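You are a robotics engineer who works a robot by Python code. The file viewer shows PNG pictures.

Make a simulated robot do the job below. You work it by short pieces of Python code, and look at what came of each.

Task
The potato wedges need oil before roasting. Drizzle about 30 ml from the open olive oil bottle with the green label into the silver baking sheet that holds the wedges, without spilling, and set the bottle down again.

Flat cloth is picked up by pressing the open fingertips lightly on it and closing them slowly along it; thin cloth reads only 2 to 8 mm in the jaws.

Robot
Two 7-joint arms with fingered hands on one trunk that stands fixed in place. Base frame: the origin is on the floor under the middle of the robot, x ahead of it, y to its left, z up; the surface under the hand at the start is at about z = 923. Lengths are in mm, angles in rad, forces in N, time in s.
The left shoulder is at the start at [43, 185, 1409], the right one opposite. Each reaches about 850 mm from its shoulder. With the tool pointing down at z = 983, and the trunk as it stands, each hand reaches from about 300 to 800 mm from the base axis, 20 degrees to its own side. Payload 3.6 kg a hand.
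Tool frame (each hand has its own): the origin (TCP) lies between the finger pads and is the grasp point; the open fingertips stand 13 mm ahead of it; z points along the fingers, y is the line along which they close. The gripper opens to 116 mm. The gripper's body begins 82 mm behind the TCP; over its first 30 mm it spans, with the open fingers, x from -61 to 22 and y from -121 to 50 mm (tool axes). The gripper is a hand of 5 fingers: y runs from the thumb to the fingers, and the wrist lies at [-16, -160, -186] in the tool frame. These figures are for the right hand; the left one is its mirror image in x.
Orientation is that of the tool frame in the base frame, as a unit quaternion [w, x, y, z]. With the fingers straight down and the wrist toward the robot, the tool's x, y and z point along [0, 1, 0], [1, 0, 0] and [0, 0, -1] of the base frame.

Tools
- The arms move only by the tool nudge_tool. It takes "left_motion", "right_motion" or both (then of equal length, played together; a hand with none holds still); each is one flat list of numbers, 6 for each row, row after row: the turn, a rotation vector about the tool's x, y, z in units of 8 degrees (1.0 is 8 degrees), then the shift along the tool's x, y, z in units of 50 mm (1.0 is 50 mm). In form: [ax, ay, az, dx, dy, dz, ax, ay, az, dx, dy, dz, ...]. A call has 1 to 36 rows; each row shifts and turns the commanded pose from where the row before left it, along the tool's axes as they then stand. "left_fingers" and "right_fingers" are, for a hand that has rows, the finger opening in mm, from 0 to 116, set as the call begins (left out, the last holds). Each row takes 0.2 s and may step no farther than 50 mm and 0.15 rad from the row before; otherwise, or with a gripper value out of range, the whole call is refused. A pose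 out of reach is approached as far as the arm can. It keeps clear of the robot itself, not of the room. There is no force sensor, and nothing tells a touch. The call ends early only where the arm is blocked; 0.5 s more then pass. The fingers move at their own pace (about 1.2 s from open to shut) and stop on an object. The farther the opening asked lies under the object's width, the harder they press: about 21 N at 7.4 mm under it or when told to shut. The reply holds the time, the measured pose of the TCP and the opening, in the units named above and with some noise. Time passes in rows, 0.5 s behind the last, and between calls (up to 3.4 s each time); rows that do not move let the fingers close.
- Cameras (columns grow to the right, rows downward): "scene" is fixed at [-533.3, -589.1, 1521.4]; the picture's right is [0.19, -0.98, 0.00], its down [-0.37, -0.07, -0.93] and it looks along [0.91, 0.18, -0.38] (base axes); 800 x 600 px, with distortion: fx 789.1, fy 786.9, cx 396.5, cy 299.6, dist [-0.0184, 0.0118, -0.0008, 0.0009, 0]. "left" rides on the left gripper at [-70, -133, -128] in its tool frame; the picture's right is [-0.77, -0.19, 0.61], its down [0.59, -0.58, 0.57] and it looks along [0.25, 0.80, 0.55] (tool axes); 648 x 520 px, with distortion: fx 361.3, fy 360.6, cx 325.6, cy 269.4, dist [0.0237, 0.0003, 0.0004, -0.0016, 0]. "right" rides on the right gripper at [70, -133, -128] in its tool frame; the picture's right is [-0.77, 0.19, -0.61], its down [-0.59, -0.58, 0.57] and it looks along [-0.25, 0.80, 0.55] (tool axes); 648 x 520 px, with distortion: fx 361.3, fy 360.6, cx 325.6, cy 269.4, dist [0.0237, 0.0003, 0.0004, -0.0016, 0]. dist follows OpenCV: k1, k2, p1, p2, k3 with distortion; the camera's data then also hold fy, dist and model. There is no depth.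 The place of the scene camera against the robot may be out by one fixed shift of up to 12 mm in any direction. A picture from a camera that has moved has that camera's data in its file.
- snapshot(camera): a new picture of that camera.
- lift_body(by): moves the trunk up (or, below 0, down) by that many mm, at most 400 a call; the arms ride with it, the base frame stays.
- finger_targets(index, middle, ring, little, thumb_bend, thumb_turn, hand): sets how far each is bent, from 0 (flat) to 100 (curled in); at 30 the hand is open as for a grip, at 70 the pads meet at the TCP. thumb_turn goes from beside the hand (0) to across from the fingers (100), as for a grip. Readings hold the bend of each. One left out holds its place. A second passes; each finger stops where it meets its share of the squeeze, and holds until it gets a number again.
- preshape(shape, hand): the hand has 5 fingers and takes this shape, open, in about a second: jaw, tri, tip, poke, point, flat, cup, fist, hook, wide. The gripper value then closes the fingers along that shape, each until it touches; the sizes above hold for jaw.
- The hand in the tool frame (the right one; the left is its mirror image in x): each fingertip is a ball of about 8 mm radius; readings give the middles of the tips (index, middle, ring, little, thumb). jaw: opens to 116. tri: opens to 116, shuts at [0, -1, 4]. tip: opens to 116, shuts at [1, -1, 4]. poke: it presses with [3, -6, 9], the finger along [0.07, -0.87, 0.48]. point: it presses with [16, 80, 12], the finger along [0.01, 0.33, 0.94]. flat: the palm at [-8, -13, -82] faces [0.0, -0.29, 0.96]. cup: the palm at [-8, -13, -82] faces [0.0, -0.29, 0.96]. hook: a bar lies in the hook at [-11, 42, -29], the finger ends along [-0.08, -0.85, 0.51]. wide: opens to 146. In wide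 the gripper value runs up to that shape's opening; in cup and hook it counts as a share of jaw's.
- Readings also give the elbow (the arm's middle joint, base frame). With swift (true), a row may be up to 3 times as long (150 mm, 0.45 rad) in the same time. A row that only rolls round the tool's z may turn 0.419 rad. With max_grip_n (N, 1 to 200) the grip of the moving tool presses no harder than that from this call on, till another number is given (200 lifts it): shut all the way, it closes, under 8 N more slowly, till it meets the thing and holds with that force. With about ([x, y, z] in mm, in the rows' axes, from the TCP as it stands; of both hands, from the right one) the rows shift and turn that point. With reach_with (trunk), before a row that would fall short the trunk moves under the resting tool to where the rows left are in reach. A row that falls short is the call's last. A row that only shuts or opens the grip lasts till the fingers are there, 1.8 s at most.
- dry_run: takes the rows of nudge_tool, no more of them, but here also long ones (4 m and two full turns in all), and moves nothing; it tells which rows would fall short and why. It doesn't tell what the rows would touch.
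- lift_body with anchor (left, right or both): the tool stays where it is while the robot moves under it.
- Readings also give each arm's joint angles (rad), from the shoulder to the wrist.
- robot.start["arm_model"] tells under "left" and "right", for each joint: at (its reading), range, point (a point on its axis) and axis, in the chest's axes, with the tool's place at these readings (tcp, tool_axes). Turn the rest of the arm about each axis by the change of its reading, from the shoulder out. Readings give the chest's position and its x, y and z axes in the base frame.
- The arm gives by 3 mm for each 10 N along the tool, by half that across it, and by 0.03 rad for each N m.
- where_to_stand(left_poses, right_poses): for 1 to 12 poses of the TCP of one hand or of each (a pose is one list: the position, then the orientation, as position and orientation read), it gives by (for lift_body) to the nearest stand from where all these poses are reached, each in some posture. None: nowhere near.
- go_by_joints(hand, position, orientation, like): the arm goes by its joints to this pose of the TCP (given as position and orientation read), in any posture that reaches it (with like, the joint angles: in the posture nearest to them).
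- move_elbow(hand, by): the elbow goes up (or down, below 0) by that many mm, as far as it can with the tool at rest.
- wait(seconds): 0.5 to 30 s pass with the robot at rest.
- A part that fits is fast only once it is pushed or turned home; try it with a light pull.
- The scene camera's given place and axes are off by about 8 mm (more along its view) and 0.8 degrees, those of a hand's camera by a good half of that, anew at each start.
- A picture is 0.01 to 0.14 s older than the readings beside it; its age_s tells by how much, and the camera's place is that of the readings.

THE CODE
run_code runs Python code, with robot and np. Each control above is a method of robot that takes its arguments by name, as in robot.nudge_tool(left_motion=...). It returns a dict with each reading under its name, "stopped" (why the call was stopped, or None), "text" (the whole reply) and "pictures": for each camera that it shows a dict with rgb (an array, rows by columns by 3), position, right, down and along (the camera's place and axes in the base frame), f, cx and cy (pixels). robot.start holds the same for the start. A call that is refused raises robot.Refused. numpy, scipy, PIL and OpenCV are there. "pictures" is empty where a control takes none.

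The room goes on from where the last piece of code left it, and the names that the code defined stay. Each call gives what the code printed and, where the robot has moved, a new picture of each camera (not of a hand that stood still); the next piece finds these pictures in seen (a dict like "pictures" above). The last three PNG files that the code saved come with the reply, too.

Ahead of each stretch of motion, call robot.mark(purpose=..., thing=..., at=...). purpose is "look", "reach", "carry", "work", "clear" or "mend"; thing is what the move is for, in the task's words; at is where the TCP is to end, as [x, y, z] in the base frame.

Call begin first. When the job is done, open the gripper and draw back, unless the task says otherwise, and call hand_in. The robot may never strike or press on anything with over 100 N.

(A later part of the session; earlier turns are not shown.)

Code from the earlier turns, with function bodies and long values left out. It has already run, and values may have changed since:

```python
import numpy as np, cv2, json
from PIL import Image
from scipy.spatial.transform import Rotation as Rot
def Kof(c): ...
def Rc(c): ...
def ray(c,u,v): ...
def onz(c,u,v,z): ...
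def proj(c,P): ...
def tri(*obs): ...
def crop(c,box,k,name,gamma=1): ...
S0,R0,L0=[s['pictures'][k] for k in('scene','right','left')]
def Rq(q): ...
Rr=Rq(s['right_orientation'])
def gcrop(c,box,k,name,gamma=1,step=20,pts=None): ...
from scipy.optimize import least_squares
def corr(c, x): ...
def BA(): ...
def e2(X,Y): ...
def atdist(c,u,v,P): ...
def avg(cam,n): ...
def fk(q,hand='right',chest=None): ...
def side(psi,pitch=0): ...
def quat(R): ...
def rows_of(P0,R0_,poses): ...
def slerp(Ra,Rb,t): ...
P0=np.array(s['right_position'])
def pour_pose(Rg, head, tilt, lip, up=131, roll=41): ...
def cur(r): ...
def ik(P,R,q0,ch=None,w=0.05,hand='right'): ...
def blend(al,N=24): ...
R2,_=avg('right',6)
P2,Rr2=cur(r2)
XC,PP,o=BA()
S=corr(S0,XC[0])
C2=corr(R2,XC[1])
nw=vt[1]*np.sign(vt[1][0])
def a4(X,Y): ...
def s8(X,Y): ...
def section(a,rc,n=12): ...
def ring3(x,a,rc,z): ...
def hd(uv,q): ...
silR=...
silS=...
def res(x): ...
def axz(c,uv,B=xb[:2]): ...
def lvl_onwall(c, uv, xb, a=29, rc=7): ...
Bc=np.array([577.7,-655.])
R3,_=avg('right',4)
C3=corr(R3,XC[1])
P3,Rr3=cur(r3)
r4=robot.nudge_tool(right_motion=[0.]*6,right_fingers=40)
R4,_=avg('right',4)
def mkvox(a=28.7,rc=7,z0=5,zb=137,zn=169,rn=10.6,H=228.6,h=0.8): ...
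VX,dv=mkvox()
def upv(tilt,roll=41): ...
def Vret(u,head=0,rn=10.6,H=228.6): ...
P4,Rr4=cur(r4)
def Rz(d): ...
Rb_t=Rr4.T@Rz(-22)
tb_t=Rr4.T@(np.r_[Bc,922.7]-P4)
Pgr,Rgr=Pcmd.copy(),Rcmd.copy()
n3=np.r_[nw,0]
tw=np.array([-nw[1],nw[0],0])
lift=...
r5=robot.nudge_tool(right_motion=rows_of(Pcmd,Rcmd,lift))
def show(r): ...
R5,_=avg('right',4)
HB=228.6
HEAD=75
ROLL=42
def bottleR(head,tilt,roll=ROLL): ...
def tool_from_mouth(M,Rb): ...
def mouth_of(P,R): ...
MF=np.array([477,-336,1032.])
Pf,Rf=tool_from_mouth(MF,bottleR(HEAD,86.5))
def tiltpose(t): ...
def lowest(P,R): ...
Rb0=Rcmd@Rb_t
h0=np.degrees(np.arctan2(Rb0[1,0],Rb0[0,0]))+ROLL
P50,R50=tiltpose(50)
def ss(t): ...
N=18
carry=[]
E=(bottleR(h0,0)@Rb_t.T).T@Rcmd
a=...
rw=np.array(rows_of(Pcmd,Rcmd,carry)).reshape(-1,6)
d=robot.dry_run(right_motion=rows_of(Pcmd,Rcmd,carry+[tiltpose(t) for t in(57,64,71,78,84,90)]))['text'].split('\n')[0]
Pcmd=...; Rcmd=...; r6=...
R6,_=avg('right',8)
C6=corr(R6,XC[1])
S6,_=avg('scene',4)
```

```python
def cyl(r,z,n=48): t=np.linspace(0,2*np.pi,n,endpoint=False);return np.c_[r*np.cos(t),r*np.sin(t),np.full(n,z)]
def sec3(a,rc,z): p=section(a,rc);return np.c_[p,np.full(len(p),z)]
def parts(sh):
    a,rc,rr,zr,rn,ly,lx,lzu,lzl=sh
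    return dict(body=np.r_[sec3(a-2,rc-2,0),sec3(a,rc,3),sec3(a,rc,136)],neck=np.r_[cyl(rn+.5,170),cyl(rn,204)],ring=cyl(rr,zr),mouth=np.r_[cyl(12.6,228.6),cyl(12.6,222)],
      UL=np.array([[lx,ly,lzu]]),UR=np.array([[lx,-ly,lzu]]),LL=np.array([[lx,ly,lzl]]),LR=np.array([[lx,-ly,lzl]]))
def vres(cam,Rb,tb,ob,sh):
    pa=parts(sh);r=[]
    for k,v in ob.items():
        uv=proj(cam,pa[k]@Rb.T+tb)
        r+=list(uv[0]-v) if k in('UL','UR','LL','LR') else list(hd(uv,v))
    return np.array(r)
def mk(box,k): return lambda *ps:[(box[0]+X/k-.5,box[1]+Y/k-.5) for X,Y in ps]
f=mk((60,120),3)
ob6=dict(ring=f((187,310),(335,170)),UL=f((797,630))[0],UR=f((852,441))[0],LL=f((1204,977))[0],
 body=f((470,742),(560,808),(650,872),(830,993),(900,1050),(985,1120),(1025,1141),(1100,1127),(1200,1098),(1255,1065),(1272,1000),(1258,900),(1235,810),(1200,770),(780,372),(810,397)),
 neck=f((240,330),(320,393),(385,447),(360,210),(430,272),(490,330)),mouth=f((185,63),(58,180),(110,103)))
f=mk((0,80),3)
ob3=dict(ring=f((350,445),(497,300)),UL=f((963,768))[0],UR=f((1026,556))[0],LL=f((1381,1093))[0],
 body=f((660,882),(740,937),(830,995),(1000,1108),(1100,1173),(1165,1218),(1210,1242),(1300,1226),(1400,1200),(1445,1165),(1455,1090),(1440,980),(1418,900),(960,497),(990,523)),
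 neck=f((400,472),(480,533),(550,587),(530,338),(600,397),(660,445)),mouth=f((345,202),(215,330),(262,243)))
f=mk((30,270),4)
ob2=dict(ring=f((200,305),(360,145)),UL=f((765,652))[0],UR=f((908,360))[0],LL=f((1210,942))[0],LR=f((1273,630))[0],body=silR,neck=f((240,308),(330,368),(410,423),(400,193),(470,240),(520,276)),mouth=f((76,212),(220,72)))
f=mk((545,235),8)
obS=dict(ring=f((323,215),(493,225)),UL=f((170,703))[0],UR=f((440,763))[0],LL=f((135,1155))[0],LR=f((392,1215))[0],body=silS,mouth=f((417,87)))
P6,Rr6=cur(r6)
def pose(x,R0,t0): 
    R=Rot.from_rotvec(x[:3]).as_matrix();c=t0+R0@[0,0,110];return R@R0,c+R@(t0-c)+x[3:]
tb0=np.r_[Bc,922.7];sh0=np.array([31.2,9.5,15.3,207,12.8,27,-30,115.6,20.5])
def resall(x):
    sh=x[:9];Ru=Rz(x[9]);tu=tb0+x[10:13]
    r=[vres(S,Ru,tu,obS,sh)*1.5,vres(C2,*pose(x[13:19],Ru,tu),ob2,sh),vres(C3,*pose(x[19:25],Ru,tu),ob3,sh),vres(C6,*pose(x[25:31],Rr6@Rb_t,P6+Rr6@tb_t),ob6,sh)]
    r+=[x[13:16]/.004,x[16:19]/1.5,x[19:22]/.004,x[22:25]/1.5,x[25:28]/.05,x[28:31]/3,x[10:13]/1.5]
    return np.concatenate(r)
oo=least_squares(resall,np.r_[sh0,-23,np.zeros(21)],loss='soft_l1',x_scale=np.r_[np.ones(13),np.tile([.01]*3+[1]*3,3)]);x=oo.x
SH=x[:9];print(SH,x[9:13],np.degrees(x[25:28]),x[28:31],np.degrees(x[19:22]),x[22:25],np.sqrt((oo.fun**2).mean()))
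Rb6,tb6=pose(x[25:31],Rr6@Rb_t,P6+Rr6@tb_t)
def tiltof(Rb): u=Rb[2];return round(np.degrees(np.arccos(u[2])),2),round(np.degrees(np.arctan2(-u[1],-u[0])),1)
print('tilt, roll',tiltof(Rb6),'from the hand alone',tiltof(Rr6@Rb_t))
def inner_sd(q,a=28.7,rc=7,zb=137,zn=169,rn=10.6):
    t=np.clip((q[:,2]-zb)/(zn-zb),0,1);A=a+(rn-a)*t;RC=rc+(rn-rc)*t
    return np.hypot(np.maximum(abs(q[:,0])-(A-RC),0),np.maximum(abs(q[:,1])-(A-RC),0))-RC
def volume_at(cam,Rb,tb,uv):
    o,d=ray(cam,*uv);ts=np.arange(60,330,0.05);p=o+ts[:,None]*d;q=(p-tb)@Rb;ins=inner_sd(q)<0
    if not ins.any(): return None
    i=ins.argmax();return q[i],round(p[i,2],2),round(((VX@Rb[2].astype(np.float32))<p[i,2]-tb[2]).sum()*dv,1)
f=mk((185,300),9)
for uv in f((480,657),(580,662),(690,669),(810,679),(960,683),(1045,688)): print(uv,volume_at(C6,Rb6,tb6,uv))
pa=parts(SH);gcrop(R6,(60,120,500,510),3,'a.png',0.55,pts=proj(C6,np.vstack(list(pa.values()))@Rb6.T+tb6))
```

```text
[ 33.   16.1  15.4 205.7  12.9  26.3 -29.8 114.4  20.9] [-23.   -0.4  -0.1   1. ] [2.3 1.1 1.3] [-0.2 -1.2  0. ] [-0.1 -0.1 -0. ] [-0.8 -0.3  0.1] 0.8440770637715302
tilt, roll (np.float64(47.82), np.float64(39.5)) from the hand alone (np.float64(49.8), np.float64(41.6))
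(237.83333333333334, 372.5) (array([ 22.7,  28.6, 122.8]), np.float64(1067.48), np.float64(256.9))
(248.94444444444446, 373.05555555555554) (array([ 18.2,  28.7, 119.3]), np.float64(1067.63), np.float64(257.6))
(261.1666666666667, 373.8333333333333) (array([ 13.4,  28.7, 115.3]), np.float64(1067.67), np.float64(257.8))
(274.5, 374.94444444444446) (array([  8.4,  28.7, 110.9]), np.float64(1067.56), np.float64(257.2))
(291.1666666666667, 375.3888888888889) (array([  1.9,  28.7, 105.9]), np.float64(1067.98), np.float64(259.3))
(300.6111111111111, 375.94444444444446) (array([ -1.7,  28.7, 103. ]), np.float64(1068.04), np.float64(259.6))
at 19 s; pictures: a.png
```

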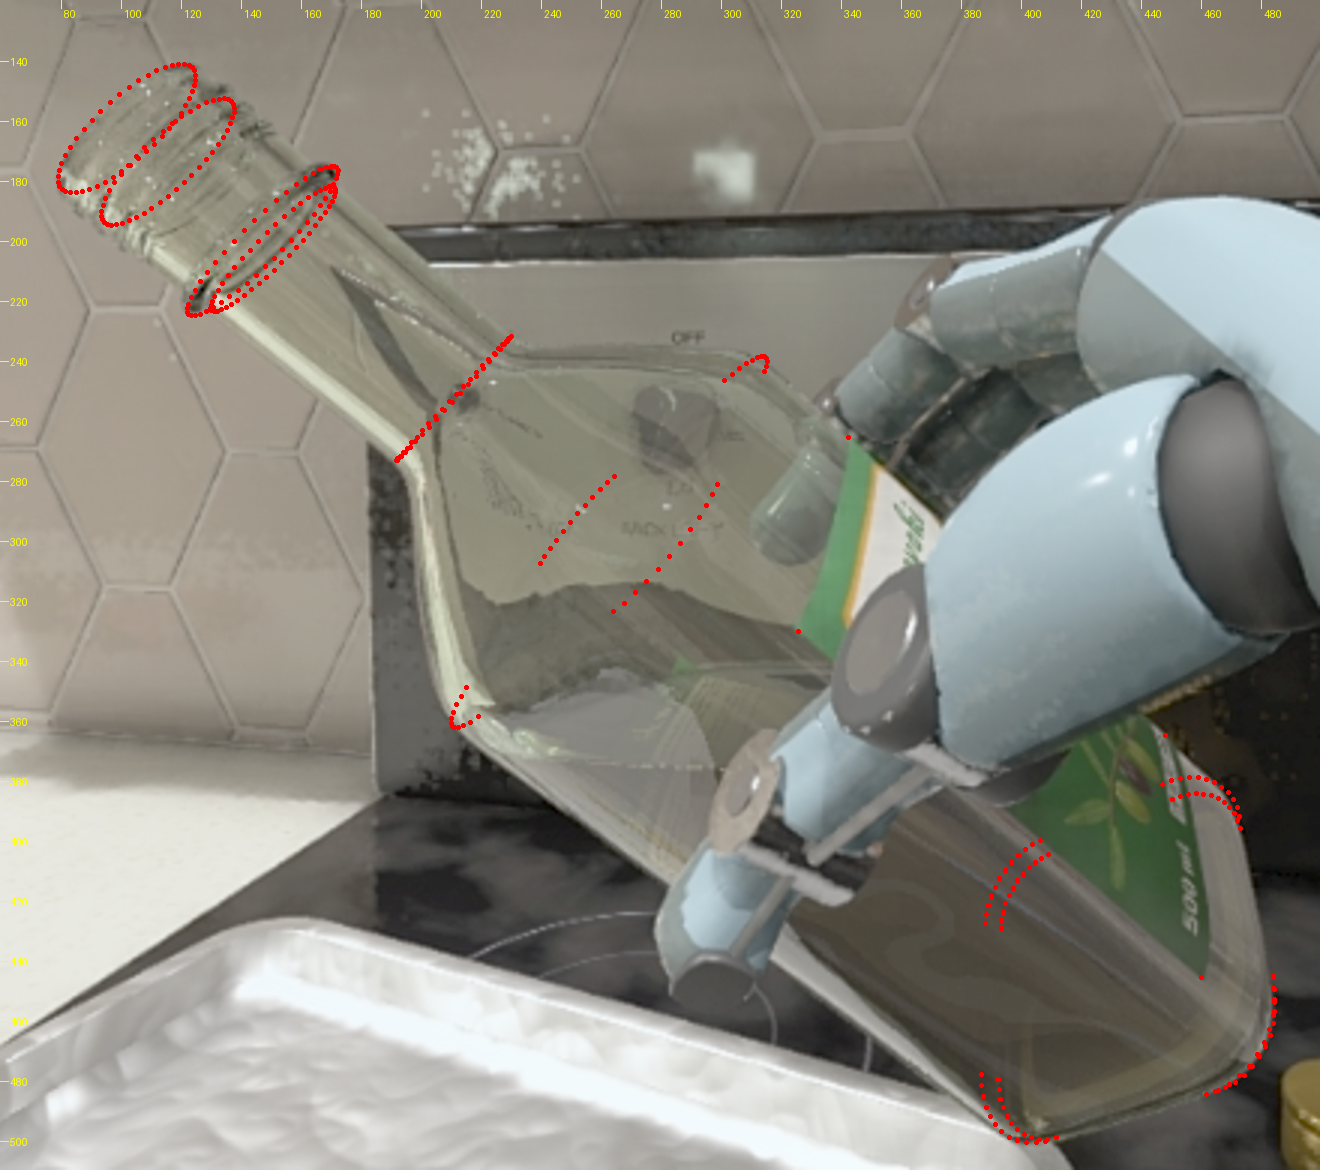

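```python
def tilt_rows(t0,t1,N):
    return [tiltpose(t0+(t1-t0)*ss(t)) for t in np.linspace(0,1,N+1)[1:]]
tl=tilt_rows(50,83.5,14)
robot.mark(purpose='work',thing='olive oil bottle with the green label',at=[float(v) for v in tl[-1][0]])
r7=robot.nudge_tool(right_motion=rows_of(Pcmd,Rcmd,tl));Pcmd,Rcmd=tl[-1];TC=83.5;show(r7)
R7a=robot.snapshot(camera='right')['pictures']['right']
gcrop(R7a,(60,120,500,510),3,'a.png',0.7)
```

```text
time_s: 21.8
right_position: [440.0, -465.3, 1031.5]
right_orientation: [0.271, 0.756, 0.543, 0.245]
right_opening: 70.8
right_shape: jaw
right_bend: [49.0, 49.0, 50.0, 53.0, 43.0, 99.0]
right_fingertips: [[9.3, 38.0, 4.8], [-9.9, 37.7, 5.2], [-27.9, 38.1, -0.5], [-43.4, 36.1, -16.1], [0.6, -46.9, 4.7]]
right_joint angles: [-0.595, 1.536, -0.115, 2.154, 2.203, 0.99, -0.719]
right_elbow: [-9.4, -501.2, 1234.5]
right joints allow a turn about the tool's z of: [5.236, -5.411]
trunk travel left (down, up): [-436.0, 326.0]
chest position: [19.1, -1.0, 1243.2]
chest axes: [[0.9983, 0.0001, -0.0587], [0.0, 1.0, 0.0009], [0.0587, -0.0009, 0.9983]] None
at 22 s; pictures: scene, right, a.png
```

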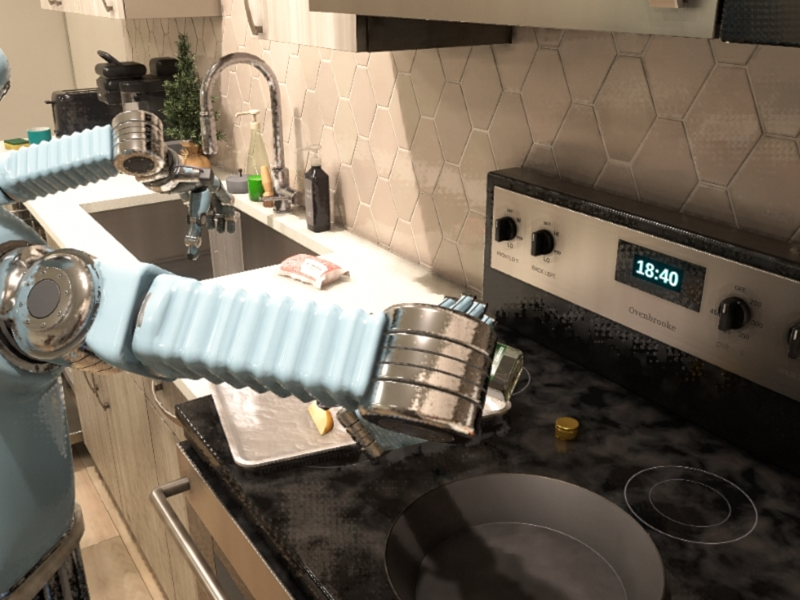

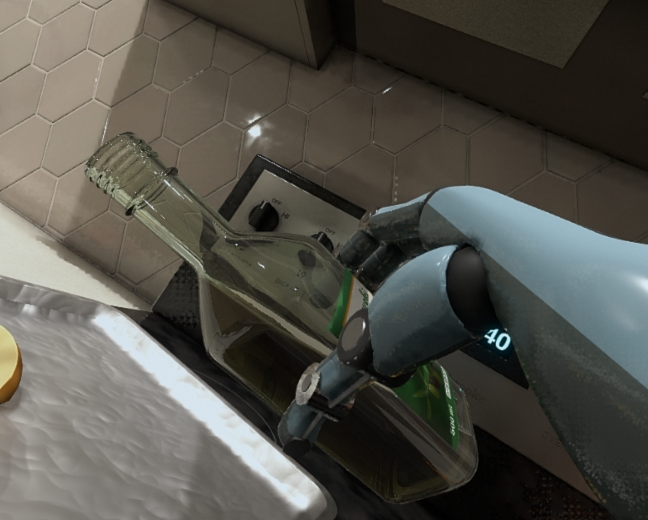

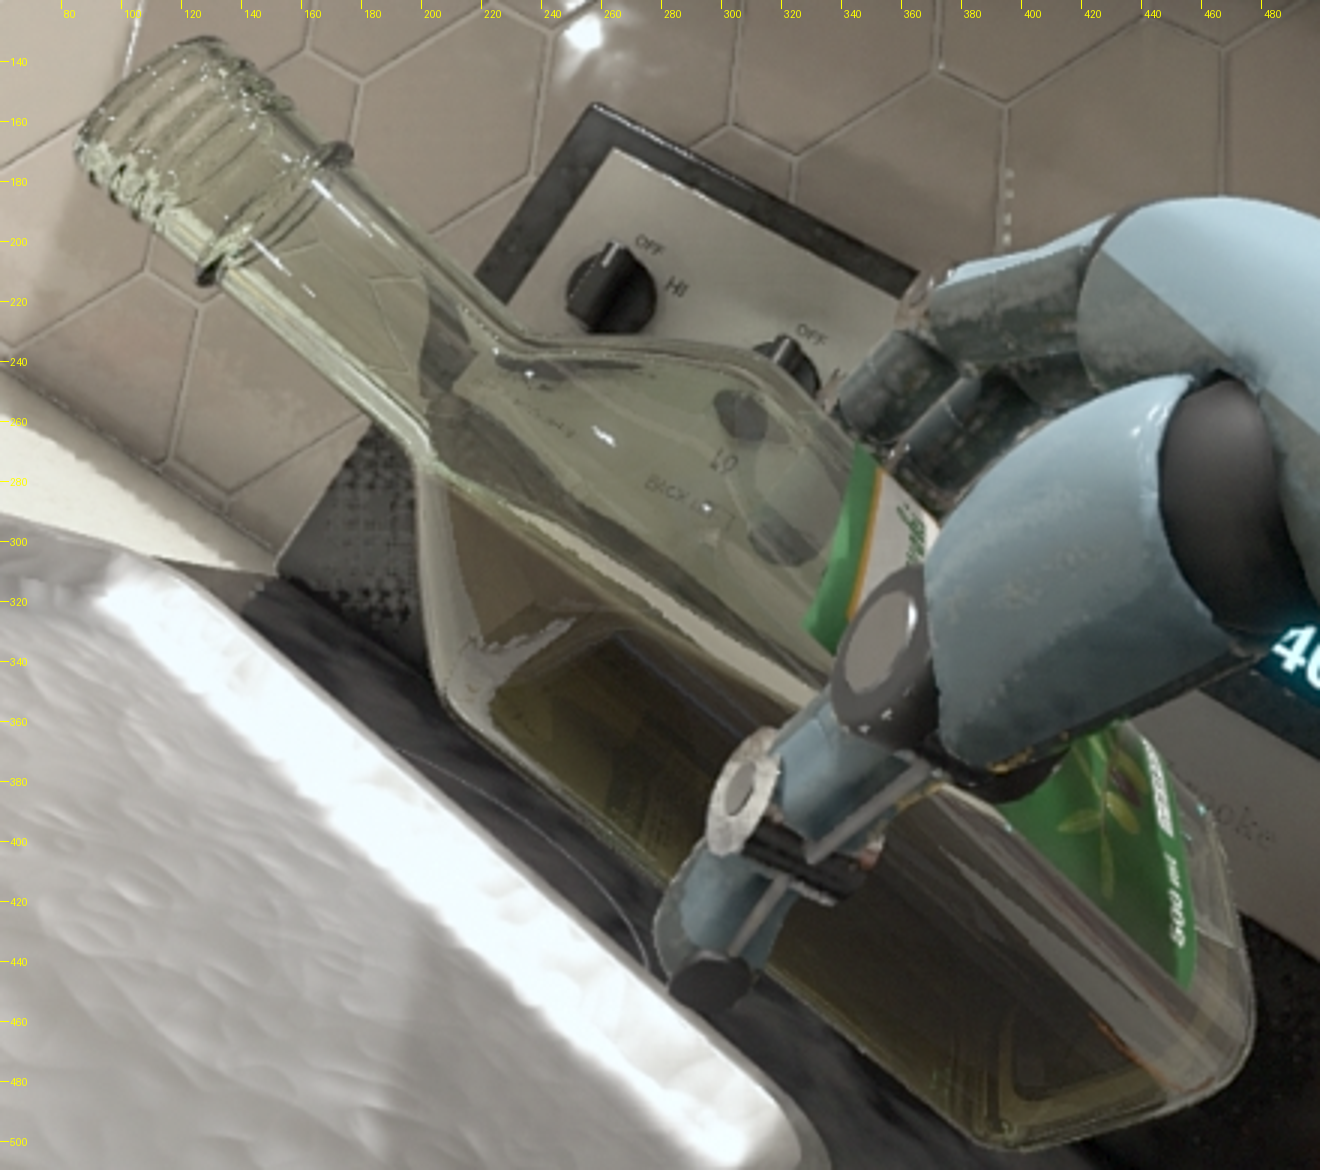

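```python
R7,_=avg('right',6);C7=corr(R7,XC[1]);P7,Rr7=cur(r7)
print('change between pictures',np.abs(R7['rgbf']-R7a['rgb']).mean())
def fitpose(cam,P,R,ob):
    def rs(x): return np.r_[vres(cam,*pose(x,R@Rb_t,P+R@tb_t),ob,SH),x[:3]/.08,x[3:]/3]
    o=least_squares(rs,np.zeros(6),loss='soft_l1',x_scale=[.01]*3+[1]*3);Rb,tb=pose(o.x,R@Rb_t,P+R@tb_t)
    print('slip (tool axes)',np.degrees(R.T@o.x[:3]),R.T@o.x[3:],'rms',np.sqrt((o.fun**2).mean()).round(2),'tilt',tiltof(Rb),'hand',tiltof(R@Rb_t),'mouth',tb+Rb[:,2]*HB)
    return Rb,tb
f=mk((60,120),3)
ob7=dict(ring=f((200,284),(353,150)),UL=f((803,622))[0],UR=f((860,443))[0],LL=f((1191,988))[0],
 body=f((470,738),(560,805),(650,870),(830,1018),(900,1074),(965,1128),(1015,1151),(1100,1135),(1190,1106),(1240,1068),(1254,1010),(1240,915),(1215,815),(785,368),(815,397)),
 neck=f((250,311),(320,374),(385,434),(375,192),(430,250),(490,311)),mouth=f((205,36),(75,155),(130,75)))
_=fitpose(C6,P6,Rr6,ob6)
Rb7,tb7=fitpose(C7,P7,Rr7,ob7)
gcrop(R7,(170,230,350,390),8,'b.png',0.6,step=10)
gcrop(R7,(60,120,500,510),3,'a.png',0.55,pts=proj(C7,np.vstack(list(pa.values()))@Rb7.T+tb7))
print('landing in picture',proj(C7,[477,-336,927]),proj(S,[477,-336,927]))
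```

```text
change between pictures 2.364645490397805
slip (tool axes) [2.2 1.4 1.3] [-0.9  0.7 -0.4] rms 0.99 tilt (np.float64(47.81), np.float64(39.4)) hand (np.float64(49.8), np.float64(41.6)) mouth [ 468.1 -369.5 1165. ]
slip (tool axes) [3.2 3.9 2.1] [ 1.8 -0.5 -0.1] rms 1.1 tilt (np.float64(79.07), np.float64(39.0)) hand (np.float64(83.5), np.float64(41.9)) mouth [ 475.3 -336.9 1053.5]
landing in picture [[-91.6 414.8]] [[368.6 396.9]]
at 22 s; pictures: b.png, a.png
```

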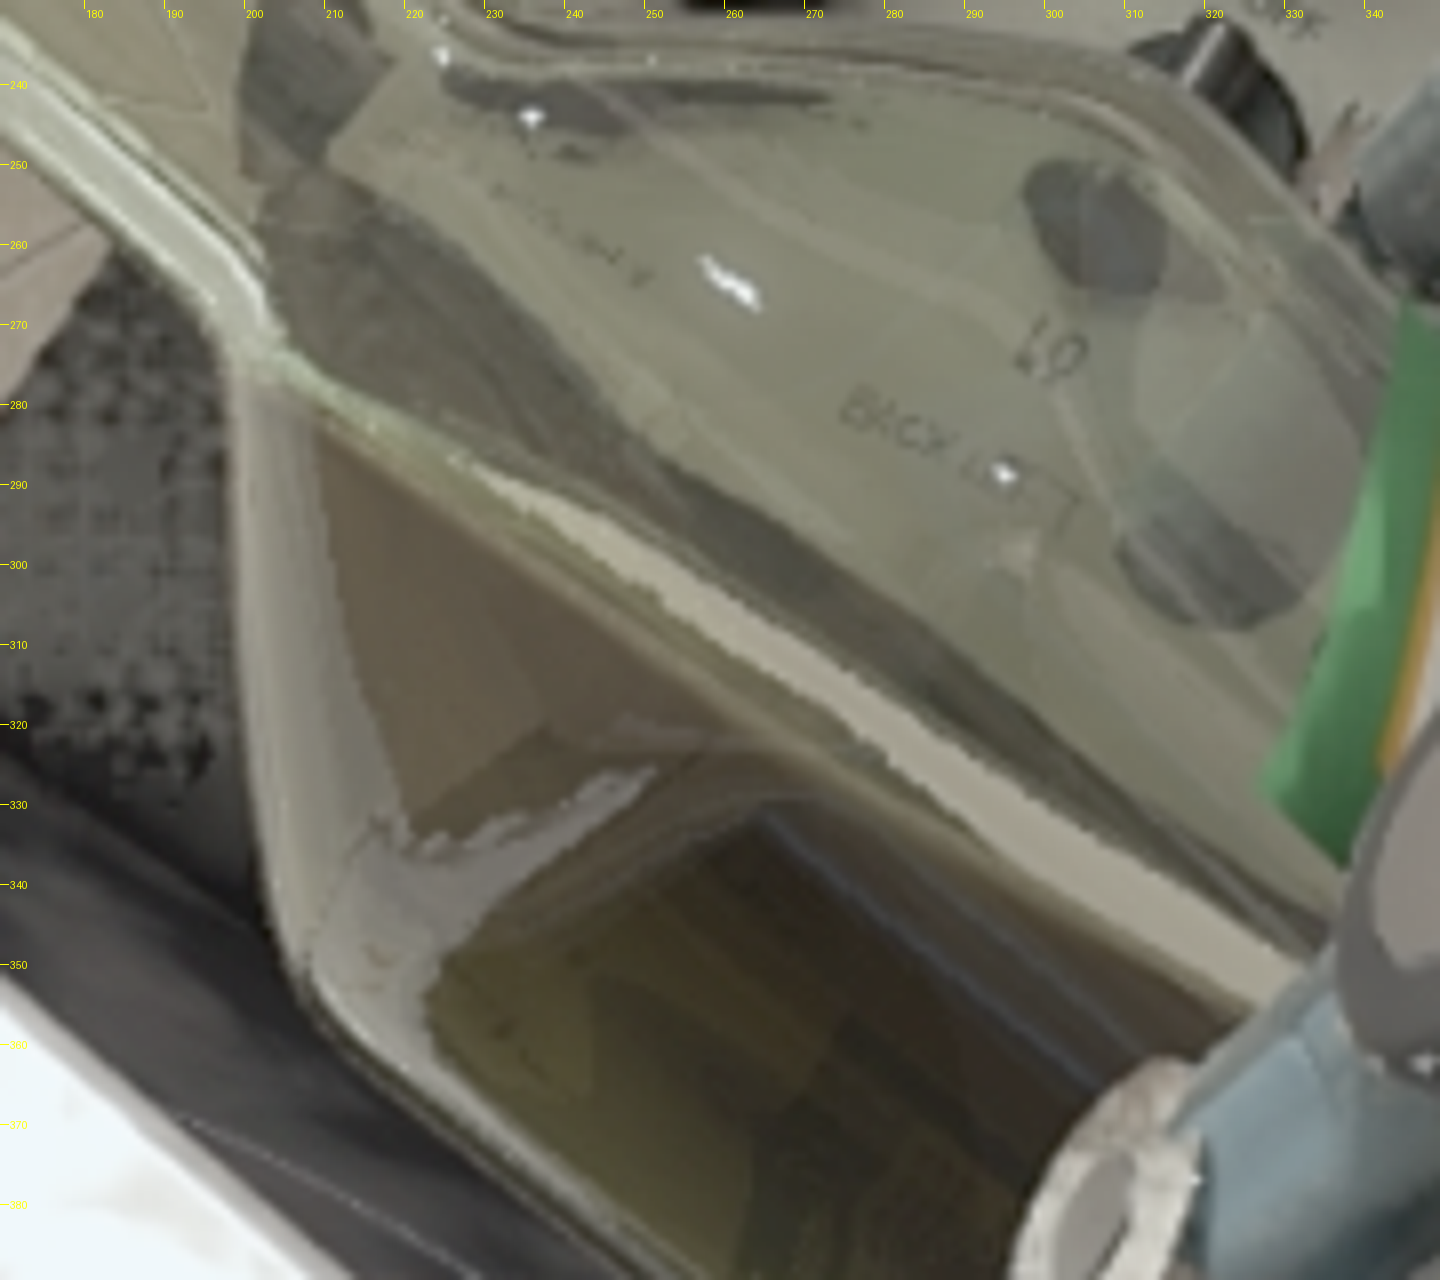

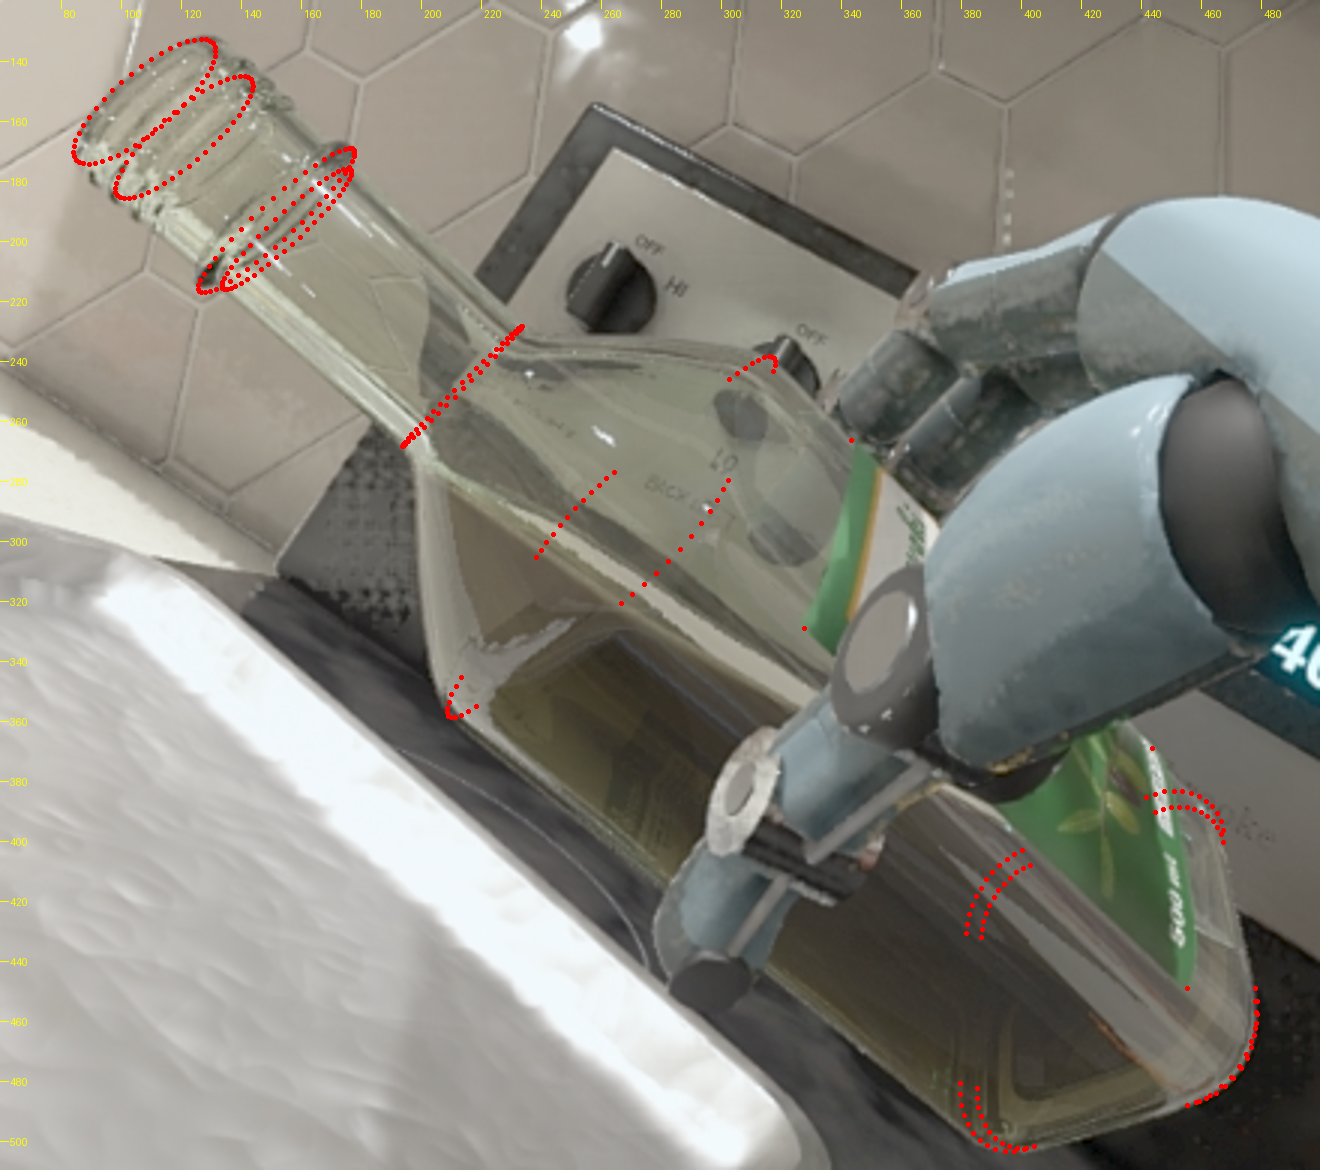

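```python
AIN,RIN=29.5,11
VX,dv=mkvox(a=AIN,rc=RIN,zb=136,zn=169);print('capacity',len(VX)*dv)
_isd=inner_sd
def inner_sd(q,a=AIN,rc=RIN,zb=136,zn=169,rn=10.6):
    t=np.clip((q[:,2]-zb)/(zn-zb),0,1);A=a+(rn-a)*t;RC=rc+(rn-rc)*t
    return np.hypot(np.maximum(abs(q[:,0])-(A-RC),0),np.maximum(abs(q[:,1])-(A-RC),0))-RC
f=mk((185,300),9);L6=f((580,662),(690,669),(810,679),(960,683),(1045,688))
print([volume_at(C6,Rb6,tb6,uv)[2] for uv in L6])
f=mk((170,230),8)
for uv in f((330,415),(500,535),(720,690),(950,825),(1100,915),(1250,1000)): print(uv,volume_at(C7,Rb7,tb7,uv))
print('camera z',C7['position'][2])
def level_for(V,u): 
    h=VX@u.astype(np.float32);k=int(V/dv);return float(np.partition(h,k)[k])
def contour(cam,Rb,tb,V):
    u=Rb[2];lv=level_for(V,u);out=[]
    for z in np.arange(6,228,2.):
        t=np.clip((z-136)/33,0,1);A=AIN+(10.6-AIN)*t;RC=RIN+(10.6-RIN)*t;p=sec3(A,RC,z);h=p@u-lv
        for i in range(len(p)):
            j=(i+1)%len(p)
            if h[i]*h[j]<0: out.append(p[i]+(p[j]-p[i])*h[i]/(h[i]-h[j]))
    return proj(cam,np.array(out)@Rb.T+tb)
gcrop(R7,(170,230,350,390),8,'b.png',0.6,step=10,pts=contour(C7,Rb7,tb7,266))
for t in np.arange(84,89,.5): print(t,[round(Vret(upv(t,39),h),1) for h in(0,1,2,3)])
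```

```text
capacity 518.7809280000001
[np.float64(269.1), np.float64(269.3), np.float64(268.7), np.float64(270.9), np.float64(271.1)]
(210.75, 281.375) (array([  3.2,  15.2, 160.9]), np.float64(1028.8), np.float64(282.5))
(232.0, 296.375) (array([ -3.8,  21.2, 150.5]), np.float64(1028.49), np.float64(279.4))
(259.5, 315.75) (array([-12.2,  28.4, 138. ]), np.float64(1028.14), np.float64(275.9))
(288.25, 332.625) (array([-16.8,  29.5, 124.6]), np.float64(1028.35), np.float64(278.1))
(307.0, 343.875) (array([-19. ,  29.5, 115.3]), np.float64(1028.31), np.float64(277.6))
(325.75, 354.5) (array([-21.3,  29.1, 105.8]), np.float64(1028.47), np.float64(279.3))
camera z 1042.569524215882
84.0 [np.float64(303.3), np.float64(314.7), np.float64(326.1), np.float64(337.3)]
84.5 [np.float64(289.5), np.float64(301.0), np.float64(312.6), np.float64(324.1)]
85.0 [np.float64(275.4), np.float64(287.1), np.float64(298.8), np.float64(310.5)]
85.5 [np.float64(261.1), np.float64(272.9), np.float64(284.8), np.float64(296.6)]
86.0 [np.float64(246.8), np.float64(258.5), np.float64(270.5), np.float64(282.4)]
86.5 [np.float64(232.3), np.float64(244.1), np.float64(256.0), np.float64(268.1)]
87.0 [np.float64(218.0), np.float64(229.6), np.float64(241.5), np.float64(253.6)]
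87.5 [np.float64(203.7), np.float64(215.2), np.float64(227.0), np.float64(239.0)]
88.0 [np.float64(189.6), np.float64(201.0), np.float64(212.6), np.float64(224.5)]
88.5 [np.float64(175.9), np.float64(186.9), np.float64(198.3), np.float64(210.1)]
at 22 s; pictures: b.png
```

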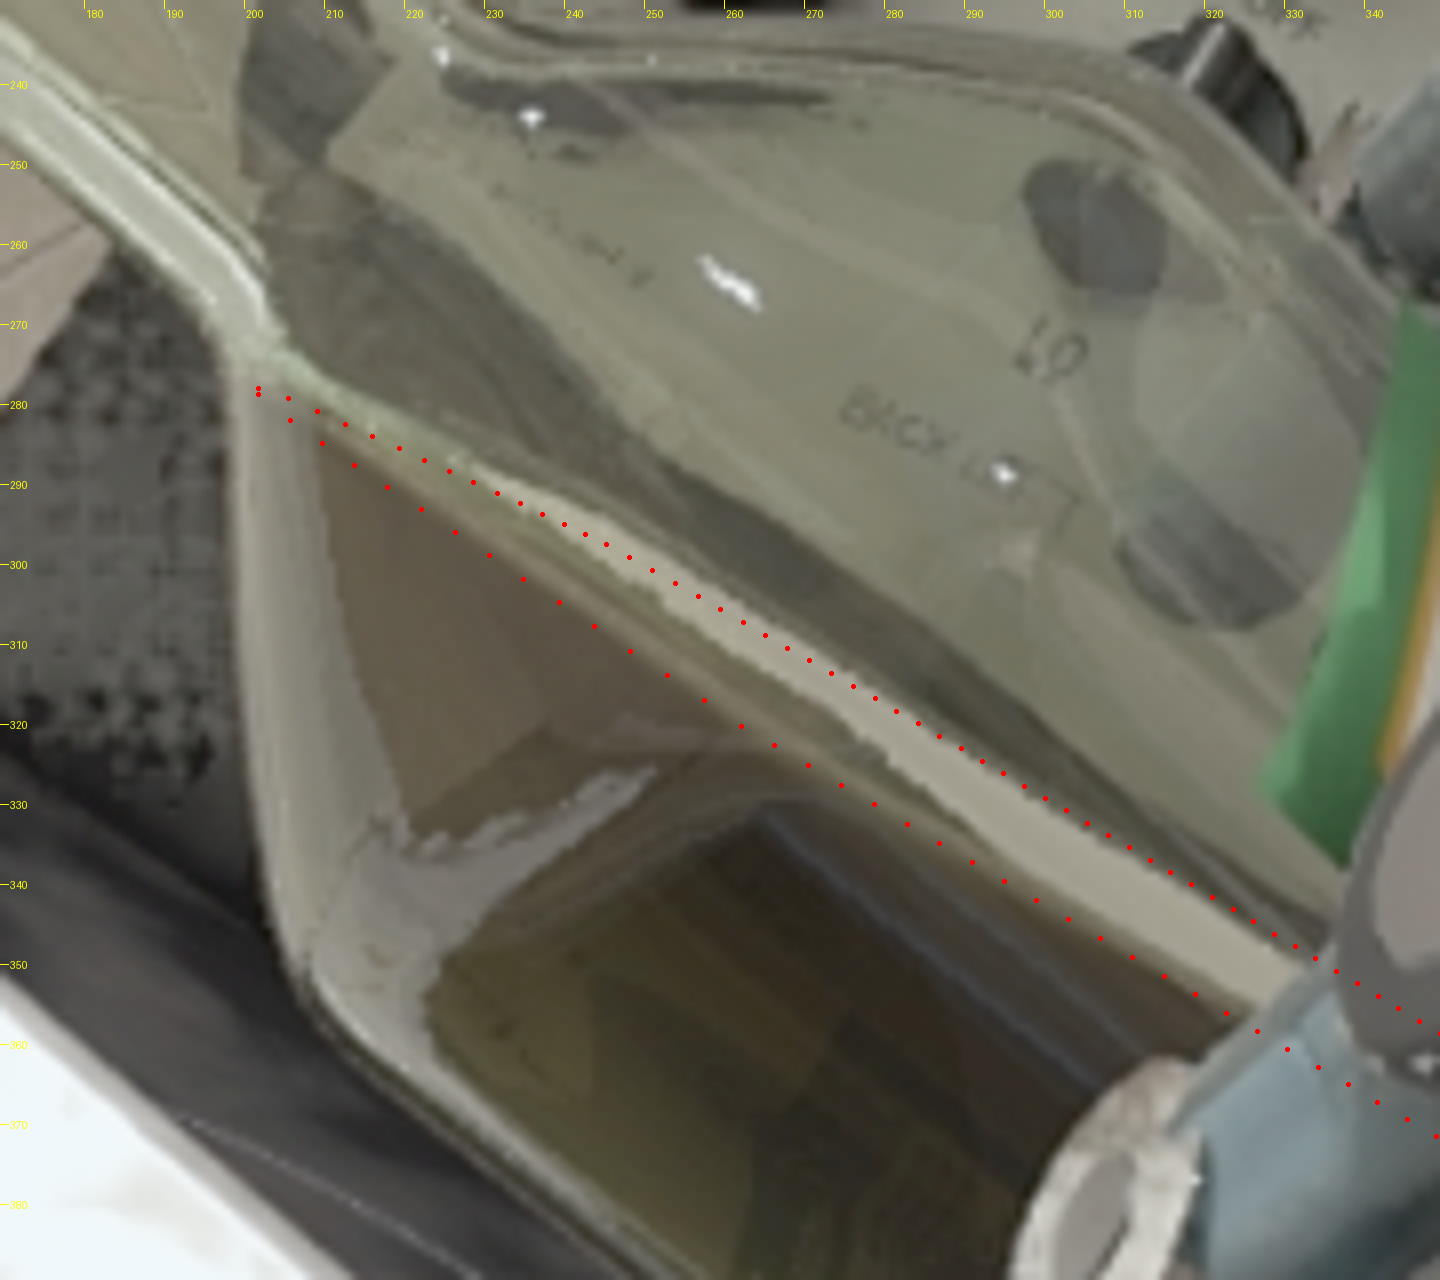

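```python
Pbase=Pcmd.copy()
def tiltpose2(t):
    R=bottleR(HEAD,t)@Rb_t.T;p=Pbase.copy();p[2]-=1.2*(t-83.5);return p,R
def tilt_to(t1,N,hold=0):
    global Pcmd,Rcmd,TC
    tl=[tiltpose2(TC+(t1-TC)*ss(t)) for t in np.linspace(0,1,N+1)[1:]];tl+=[tl[-1]]*hold
    r=robot.nudge_tool(right_motion=rows_of(Pcmd,Rcmd,tl));Pcmd,Rcmd=tl[-1];TC=t1
    P,R=cur(r);print('t',r['time_s'],P,'hand tilt',tiltof(R@Rb_t),r['stopped'],r['right_elbow']);return r
robot.mark(purpose='work',thing='olive oil bottle with the green label',at=[float(v) for v in tiltpose2(89.5)[0]])
r8=tilt_to(89.5,8)
R8=robot.snapshot(camera='right')['pictures']['right']
gcrop(R8,(60,120,500,510),3,'a.png',0.55)
gcrop(R8,(40,110,345,380),5,'b.png',0.6,step=10)
```

```text
t 23.8 [ 439.4 -463.4 1025.6] hand tilt (np.float64(89.29), np.float64(42.2)) None [-8.3, -503.9, 1228.8]
at 24 s; pictures: scene, right, a.png, b.png
```

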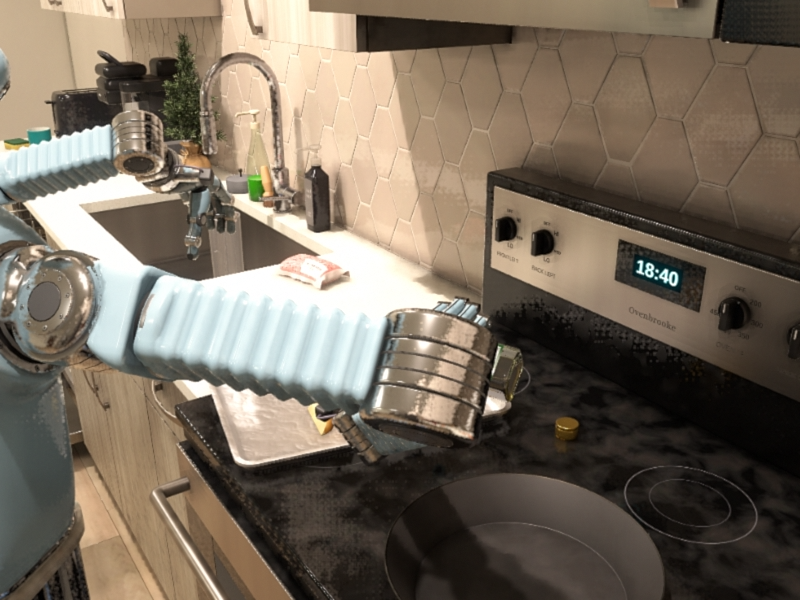

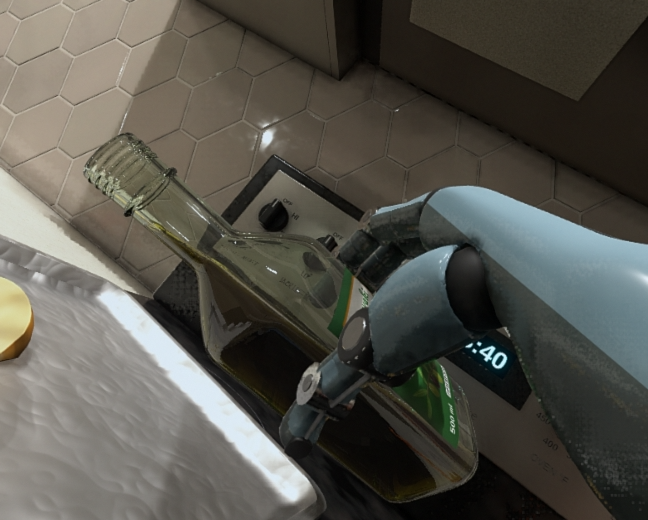

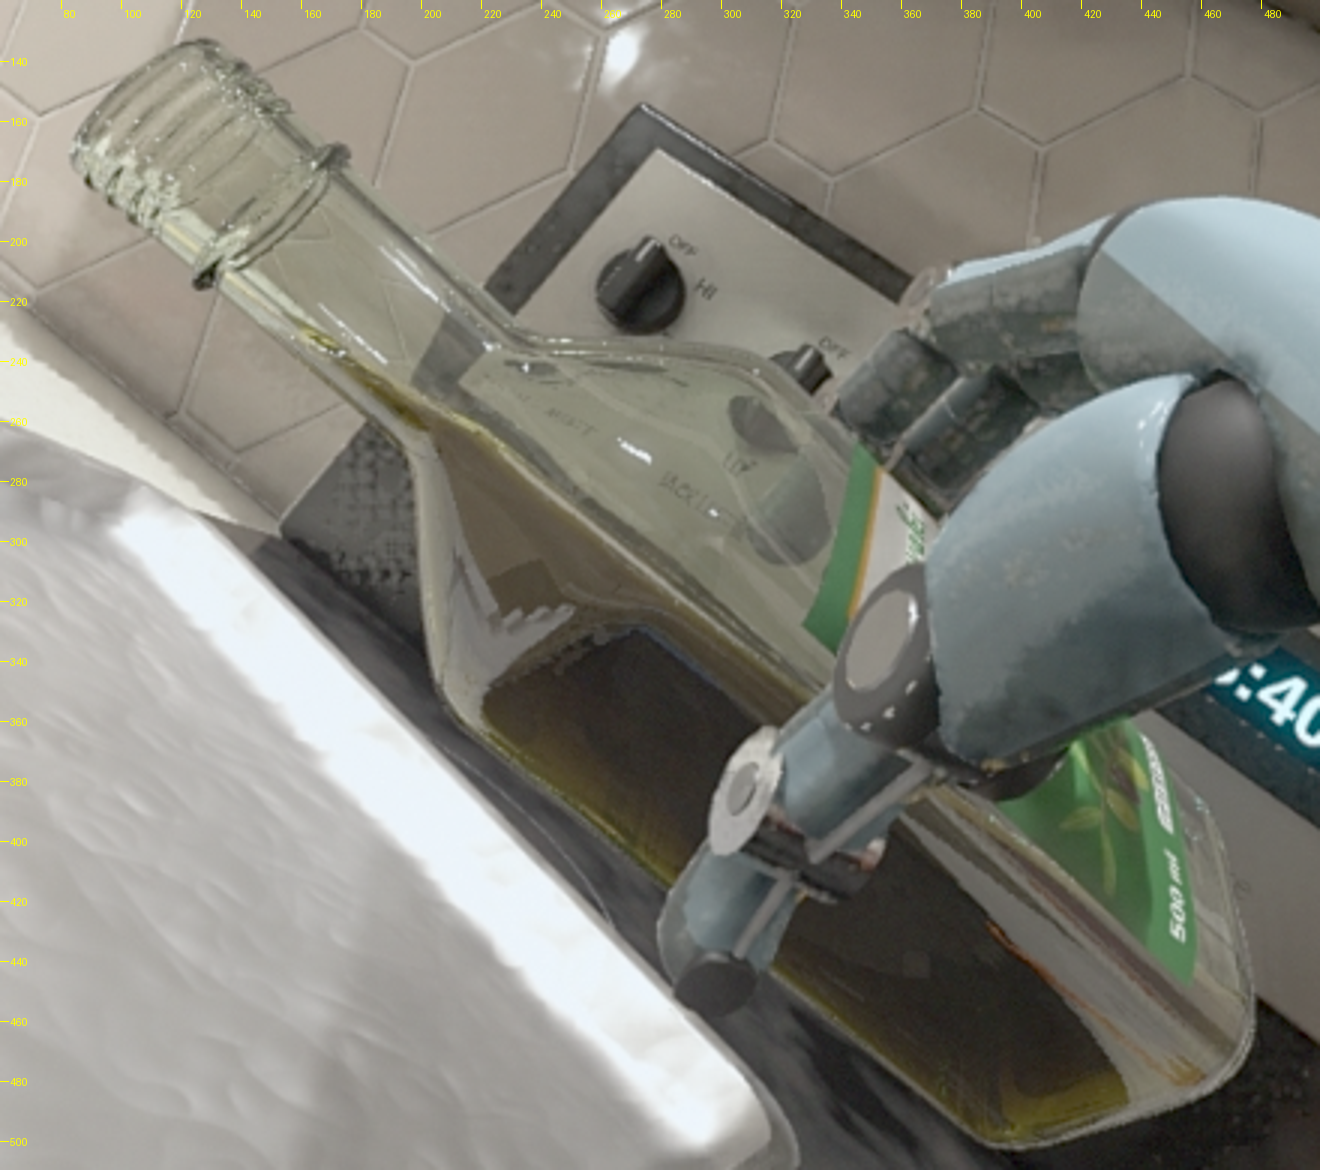

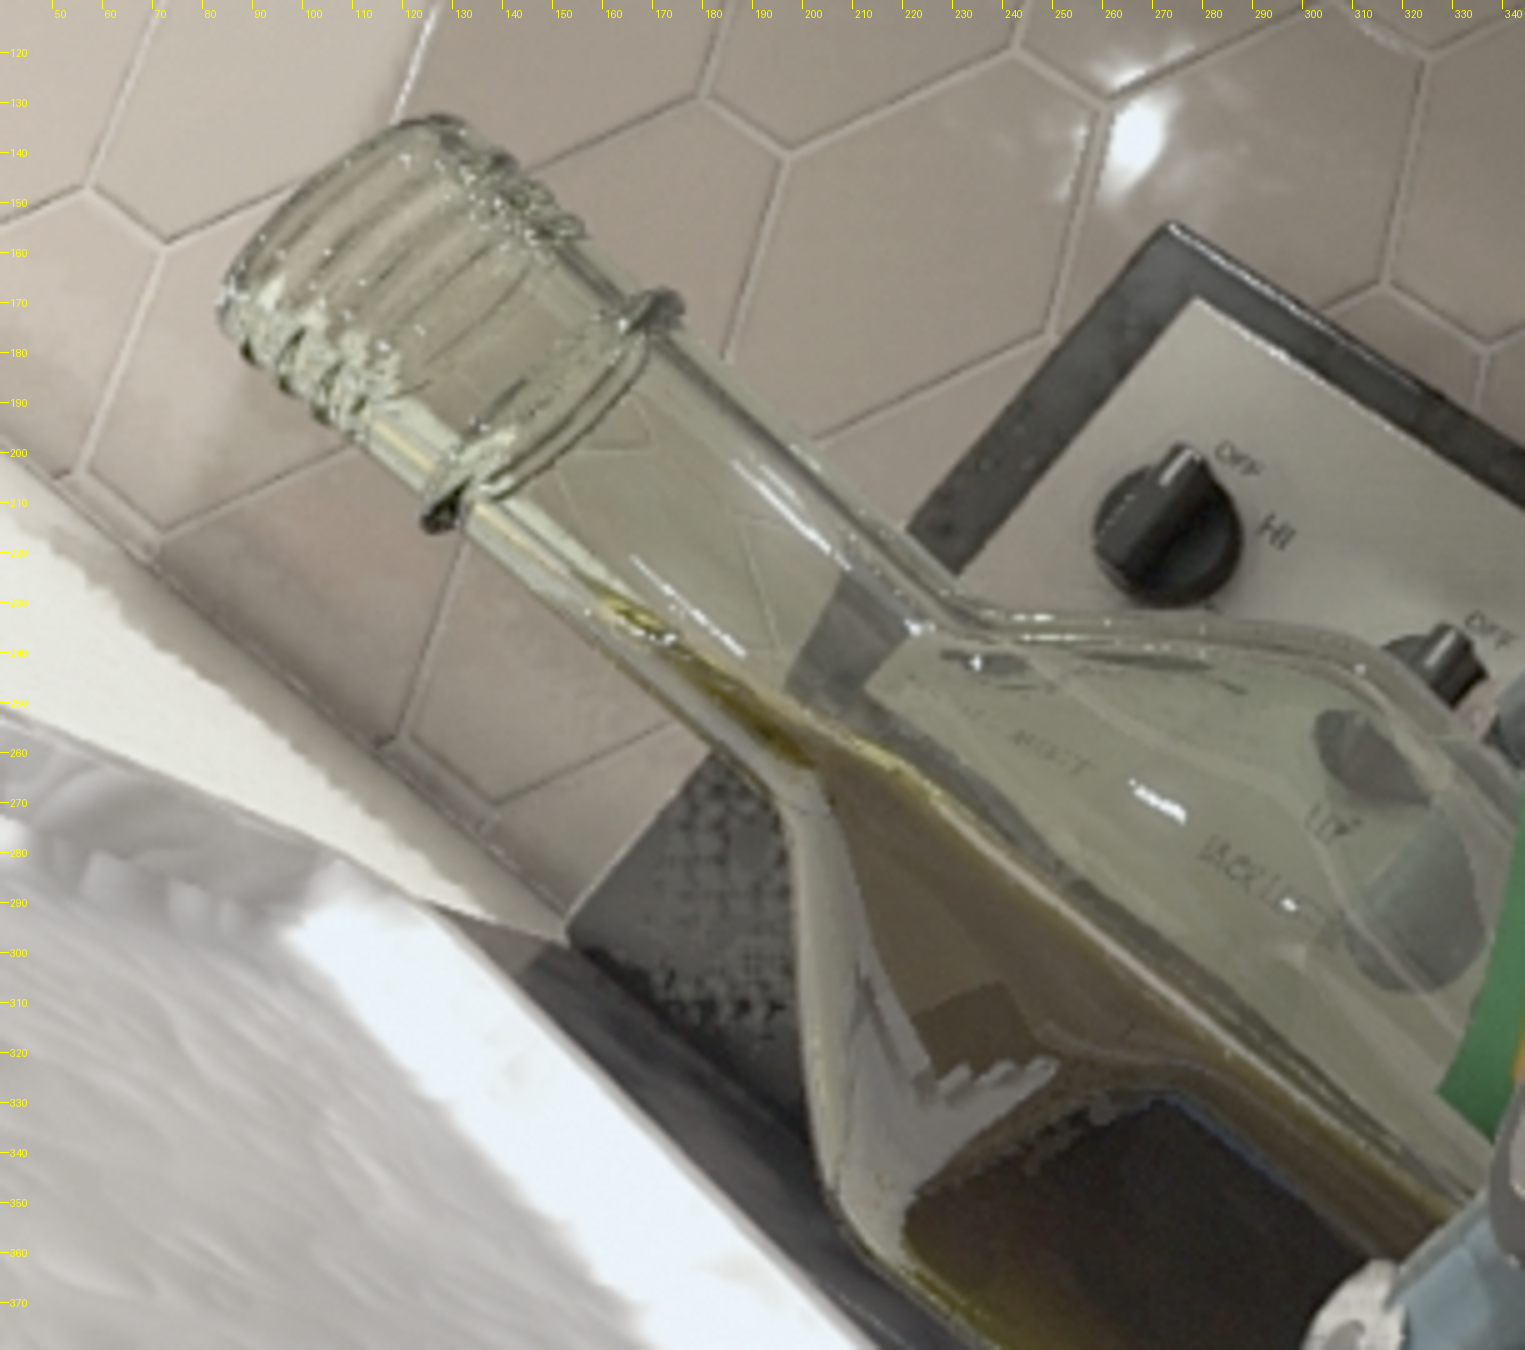

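```python
R8,_=avg('right',6);P8,Rr8=cur(r8)
def handcam(P,R):
    # nominal mount + fitted correction
    d=dict(R0);d['position']=P+R@MT;d['right'],d['down'],d['along']=(R@MR.T).T;return corr(d,XC[1])
MT=np.mean([R.T@(c['position']-P) for c,P,R in[(R0,P0,Rr),(R2,P2,Rr2),(R3,P3,Rr3),(R4,P4,Rr4),(R6,P6,Rr6),(R7,P7,Rr7),(R8,P8,Rr8)]],0)
MR=np.mean([Rc(c)@R for c,P,R in[(R0,P0,Rr),(R2,P2,Rr2),(R3,P3,Rr3),(R4,P4,Rr4),(R6,P6,Rr6),(R7,P7,Rr7),(R8,P8,Rr8)]],0)
C8=corr(R8,XC[1]);print(C8['position'],handcam(P8,Rr8)['position'],np.degrees(Rot.from_matrix(Rc(C8)@Rc(handcam(P8,Rr8)).T).as_rotvec()).round(2).tolist())
f=mk((60,120),3)
ob8=dict(ring=f((197,287),(350,153)),UL=f((803,624))[0],UR=f((859,444))[0],LL=f((1192,985))[0],
 body=f((470,738),(560,804),(650,869),(830,1016),(900,1071),(965,1124),(1015,1149),(1100,1132),(1190,1103),(1242,1064),(1255,1010),(1241,912),(1216,812),(785,369),(815,398)),
 neck=f((250,316),(320,378),(385,438),(375,197),(430,254),(490,315)),mouth=f((202,39),(71,158),(127,78)))
Rb8,tb8=fitpose(C8,P8,Rr8,ob8)
f=mk((40,110),5)
for uv in f((620,615),(700,675),(780,725),(900,785),(1000,868),(1100,950),(1200,1035),(1300,1115),(1430,1207)): print(uv,volume_at(C8,Rb8,tb8,uv))
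gcrop(R8,(40,110,345,380),5,'b.png',0.6,step=10,pts=contour(C8,Rb8,tb8,270))
# straightened view along the bottle axis
def strip(c,name,k=5,g=0.55):
    a=(c.get('rgbf',c['rgb']).astype(np.float32)/255)**g
    M=cv2.getRotationMatrix2D((215,255),38,k);M[:,2]+=np.array([900,330])-np.array([215,255])
    b=cv2.warpAffine(a,M,(1750,800),flags=cv2.INTER_CUBIC);b=((b-0.1)/0.75).clip(0,1)
    if name: Image.fromarray((b*255).astype(np.uint8)).save(name)
    return b
_=strip(R8,'a.png')
```

```text
[ 284.8 -341.1 1028. ] [ 285.1 -341.9 1028.5] [0.16, -0.07, 0.06]
slip (tool axes) [3.2 3.4 1.8] [ 0.6 -0.4 -0.4] rms 1.08 tilt (np.float64(85.44), np.float64(39.1)) hand (np.float64(89.29), np.float64(42.2)) mouth [ 474.7 -334.5 1033.2]
(163.5, 232.5) (array([  3.9,   9.9, 190.2]), np.float64(1020.99), np.float64(243.4))
(179.5, 244.5) (array([  2.8,  10.2, 181.9]), np.float64(1020.96), np.float64(243.0))
(195.5, 254.5) (array([  0.8,  10.5, 174. ]), np.float64(1021.66), np.float64(251.1))
(219.5, 266.5) (array([ -5.8,  13.7, 163.1]), np.float64(1023.94), np.float64(277.7))
(239.5, 283.1) (array([-11.3,  19.7, 152.7]), np.float64(1023.57), np.float64(273.3))
(259.5, 299.5) (array([-16.6,  25.4, 142.9]), np.float64(1023.3), np.float64(270.1))
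(279.5, 316.5) (array([-20.2,  29.3, 132.9]), np.float64(1022.79), np.float64(264.1))
(299.5, 332.5) (array([-20.8,  29.3, 121.7]), np.float64(1022.43), np.float64(260.0))
(325.5, 350.9) (array([-22.3,  28.8, 107.2]), np.float64(1022.8), np.float64(264.2))
at 24 s; pictures: b.png, a.png
```

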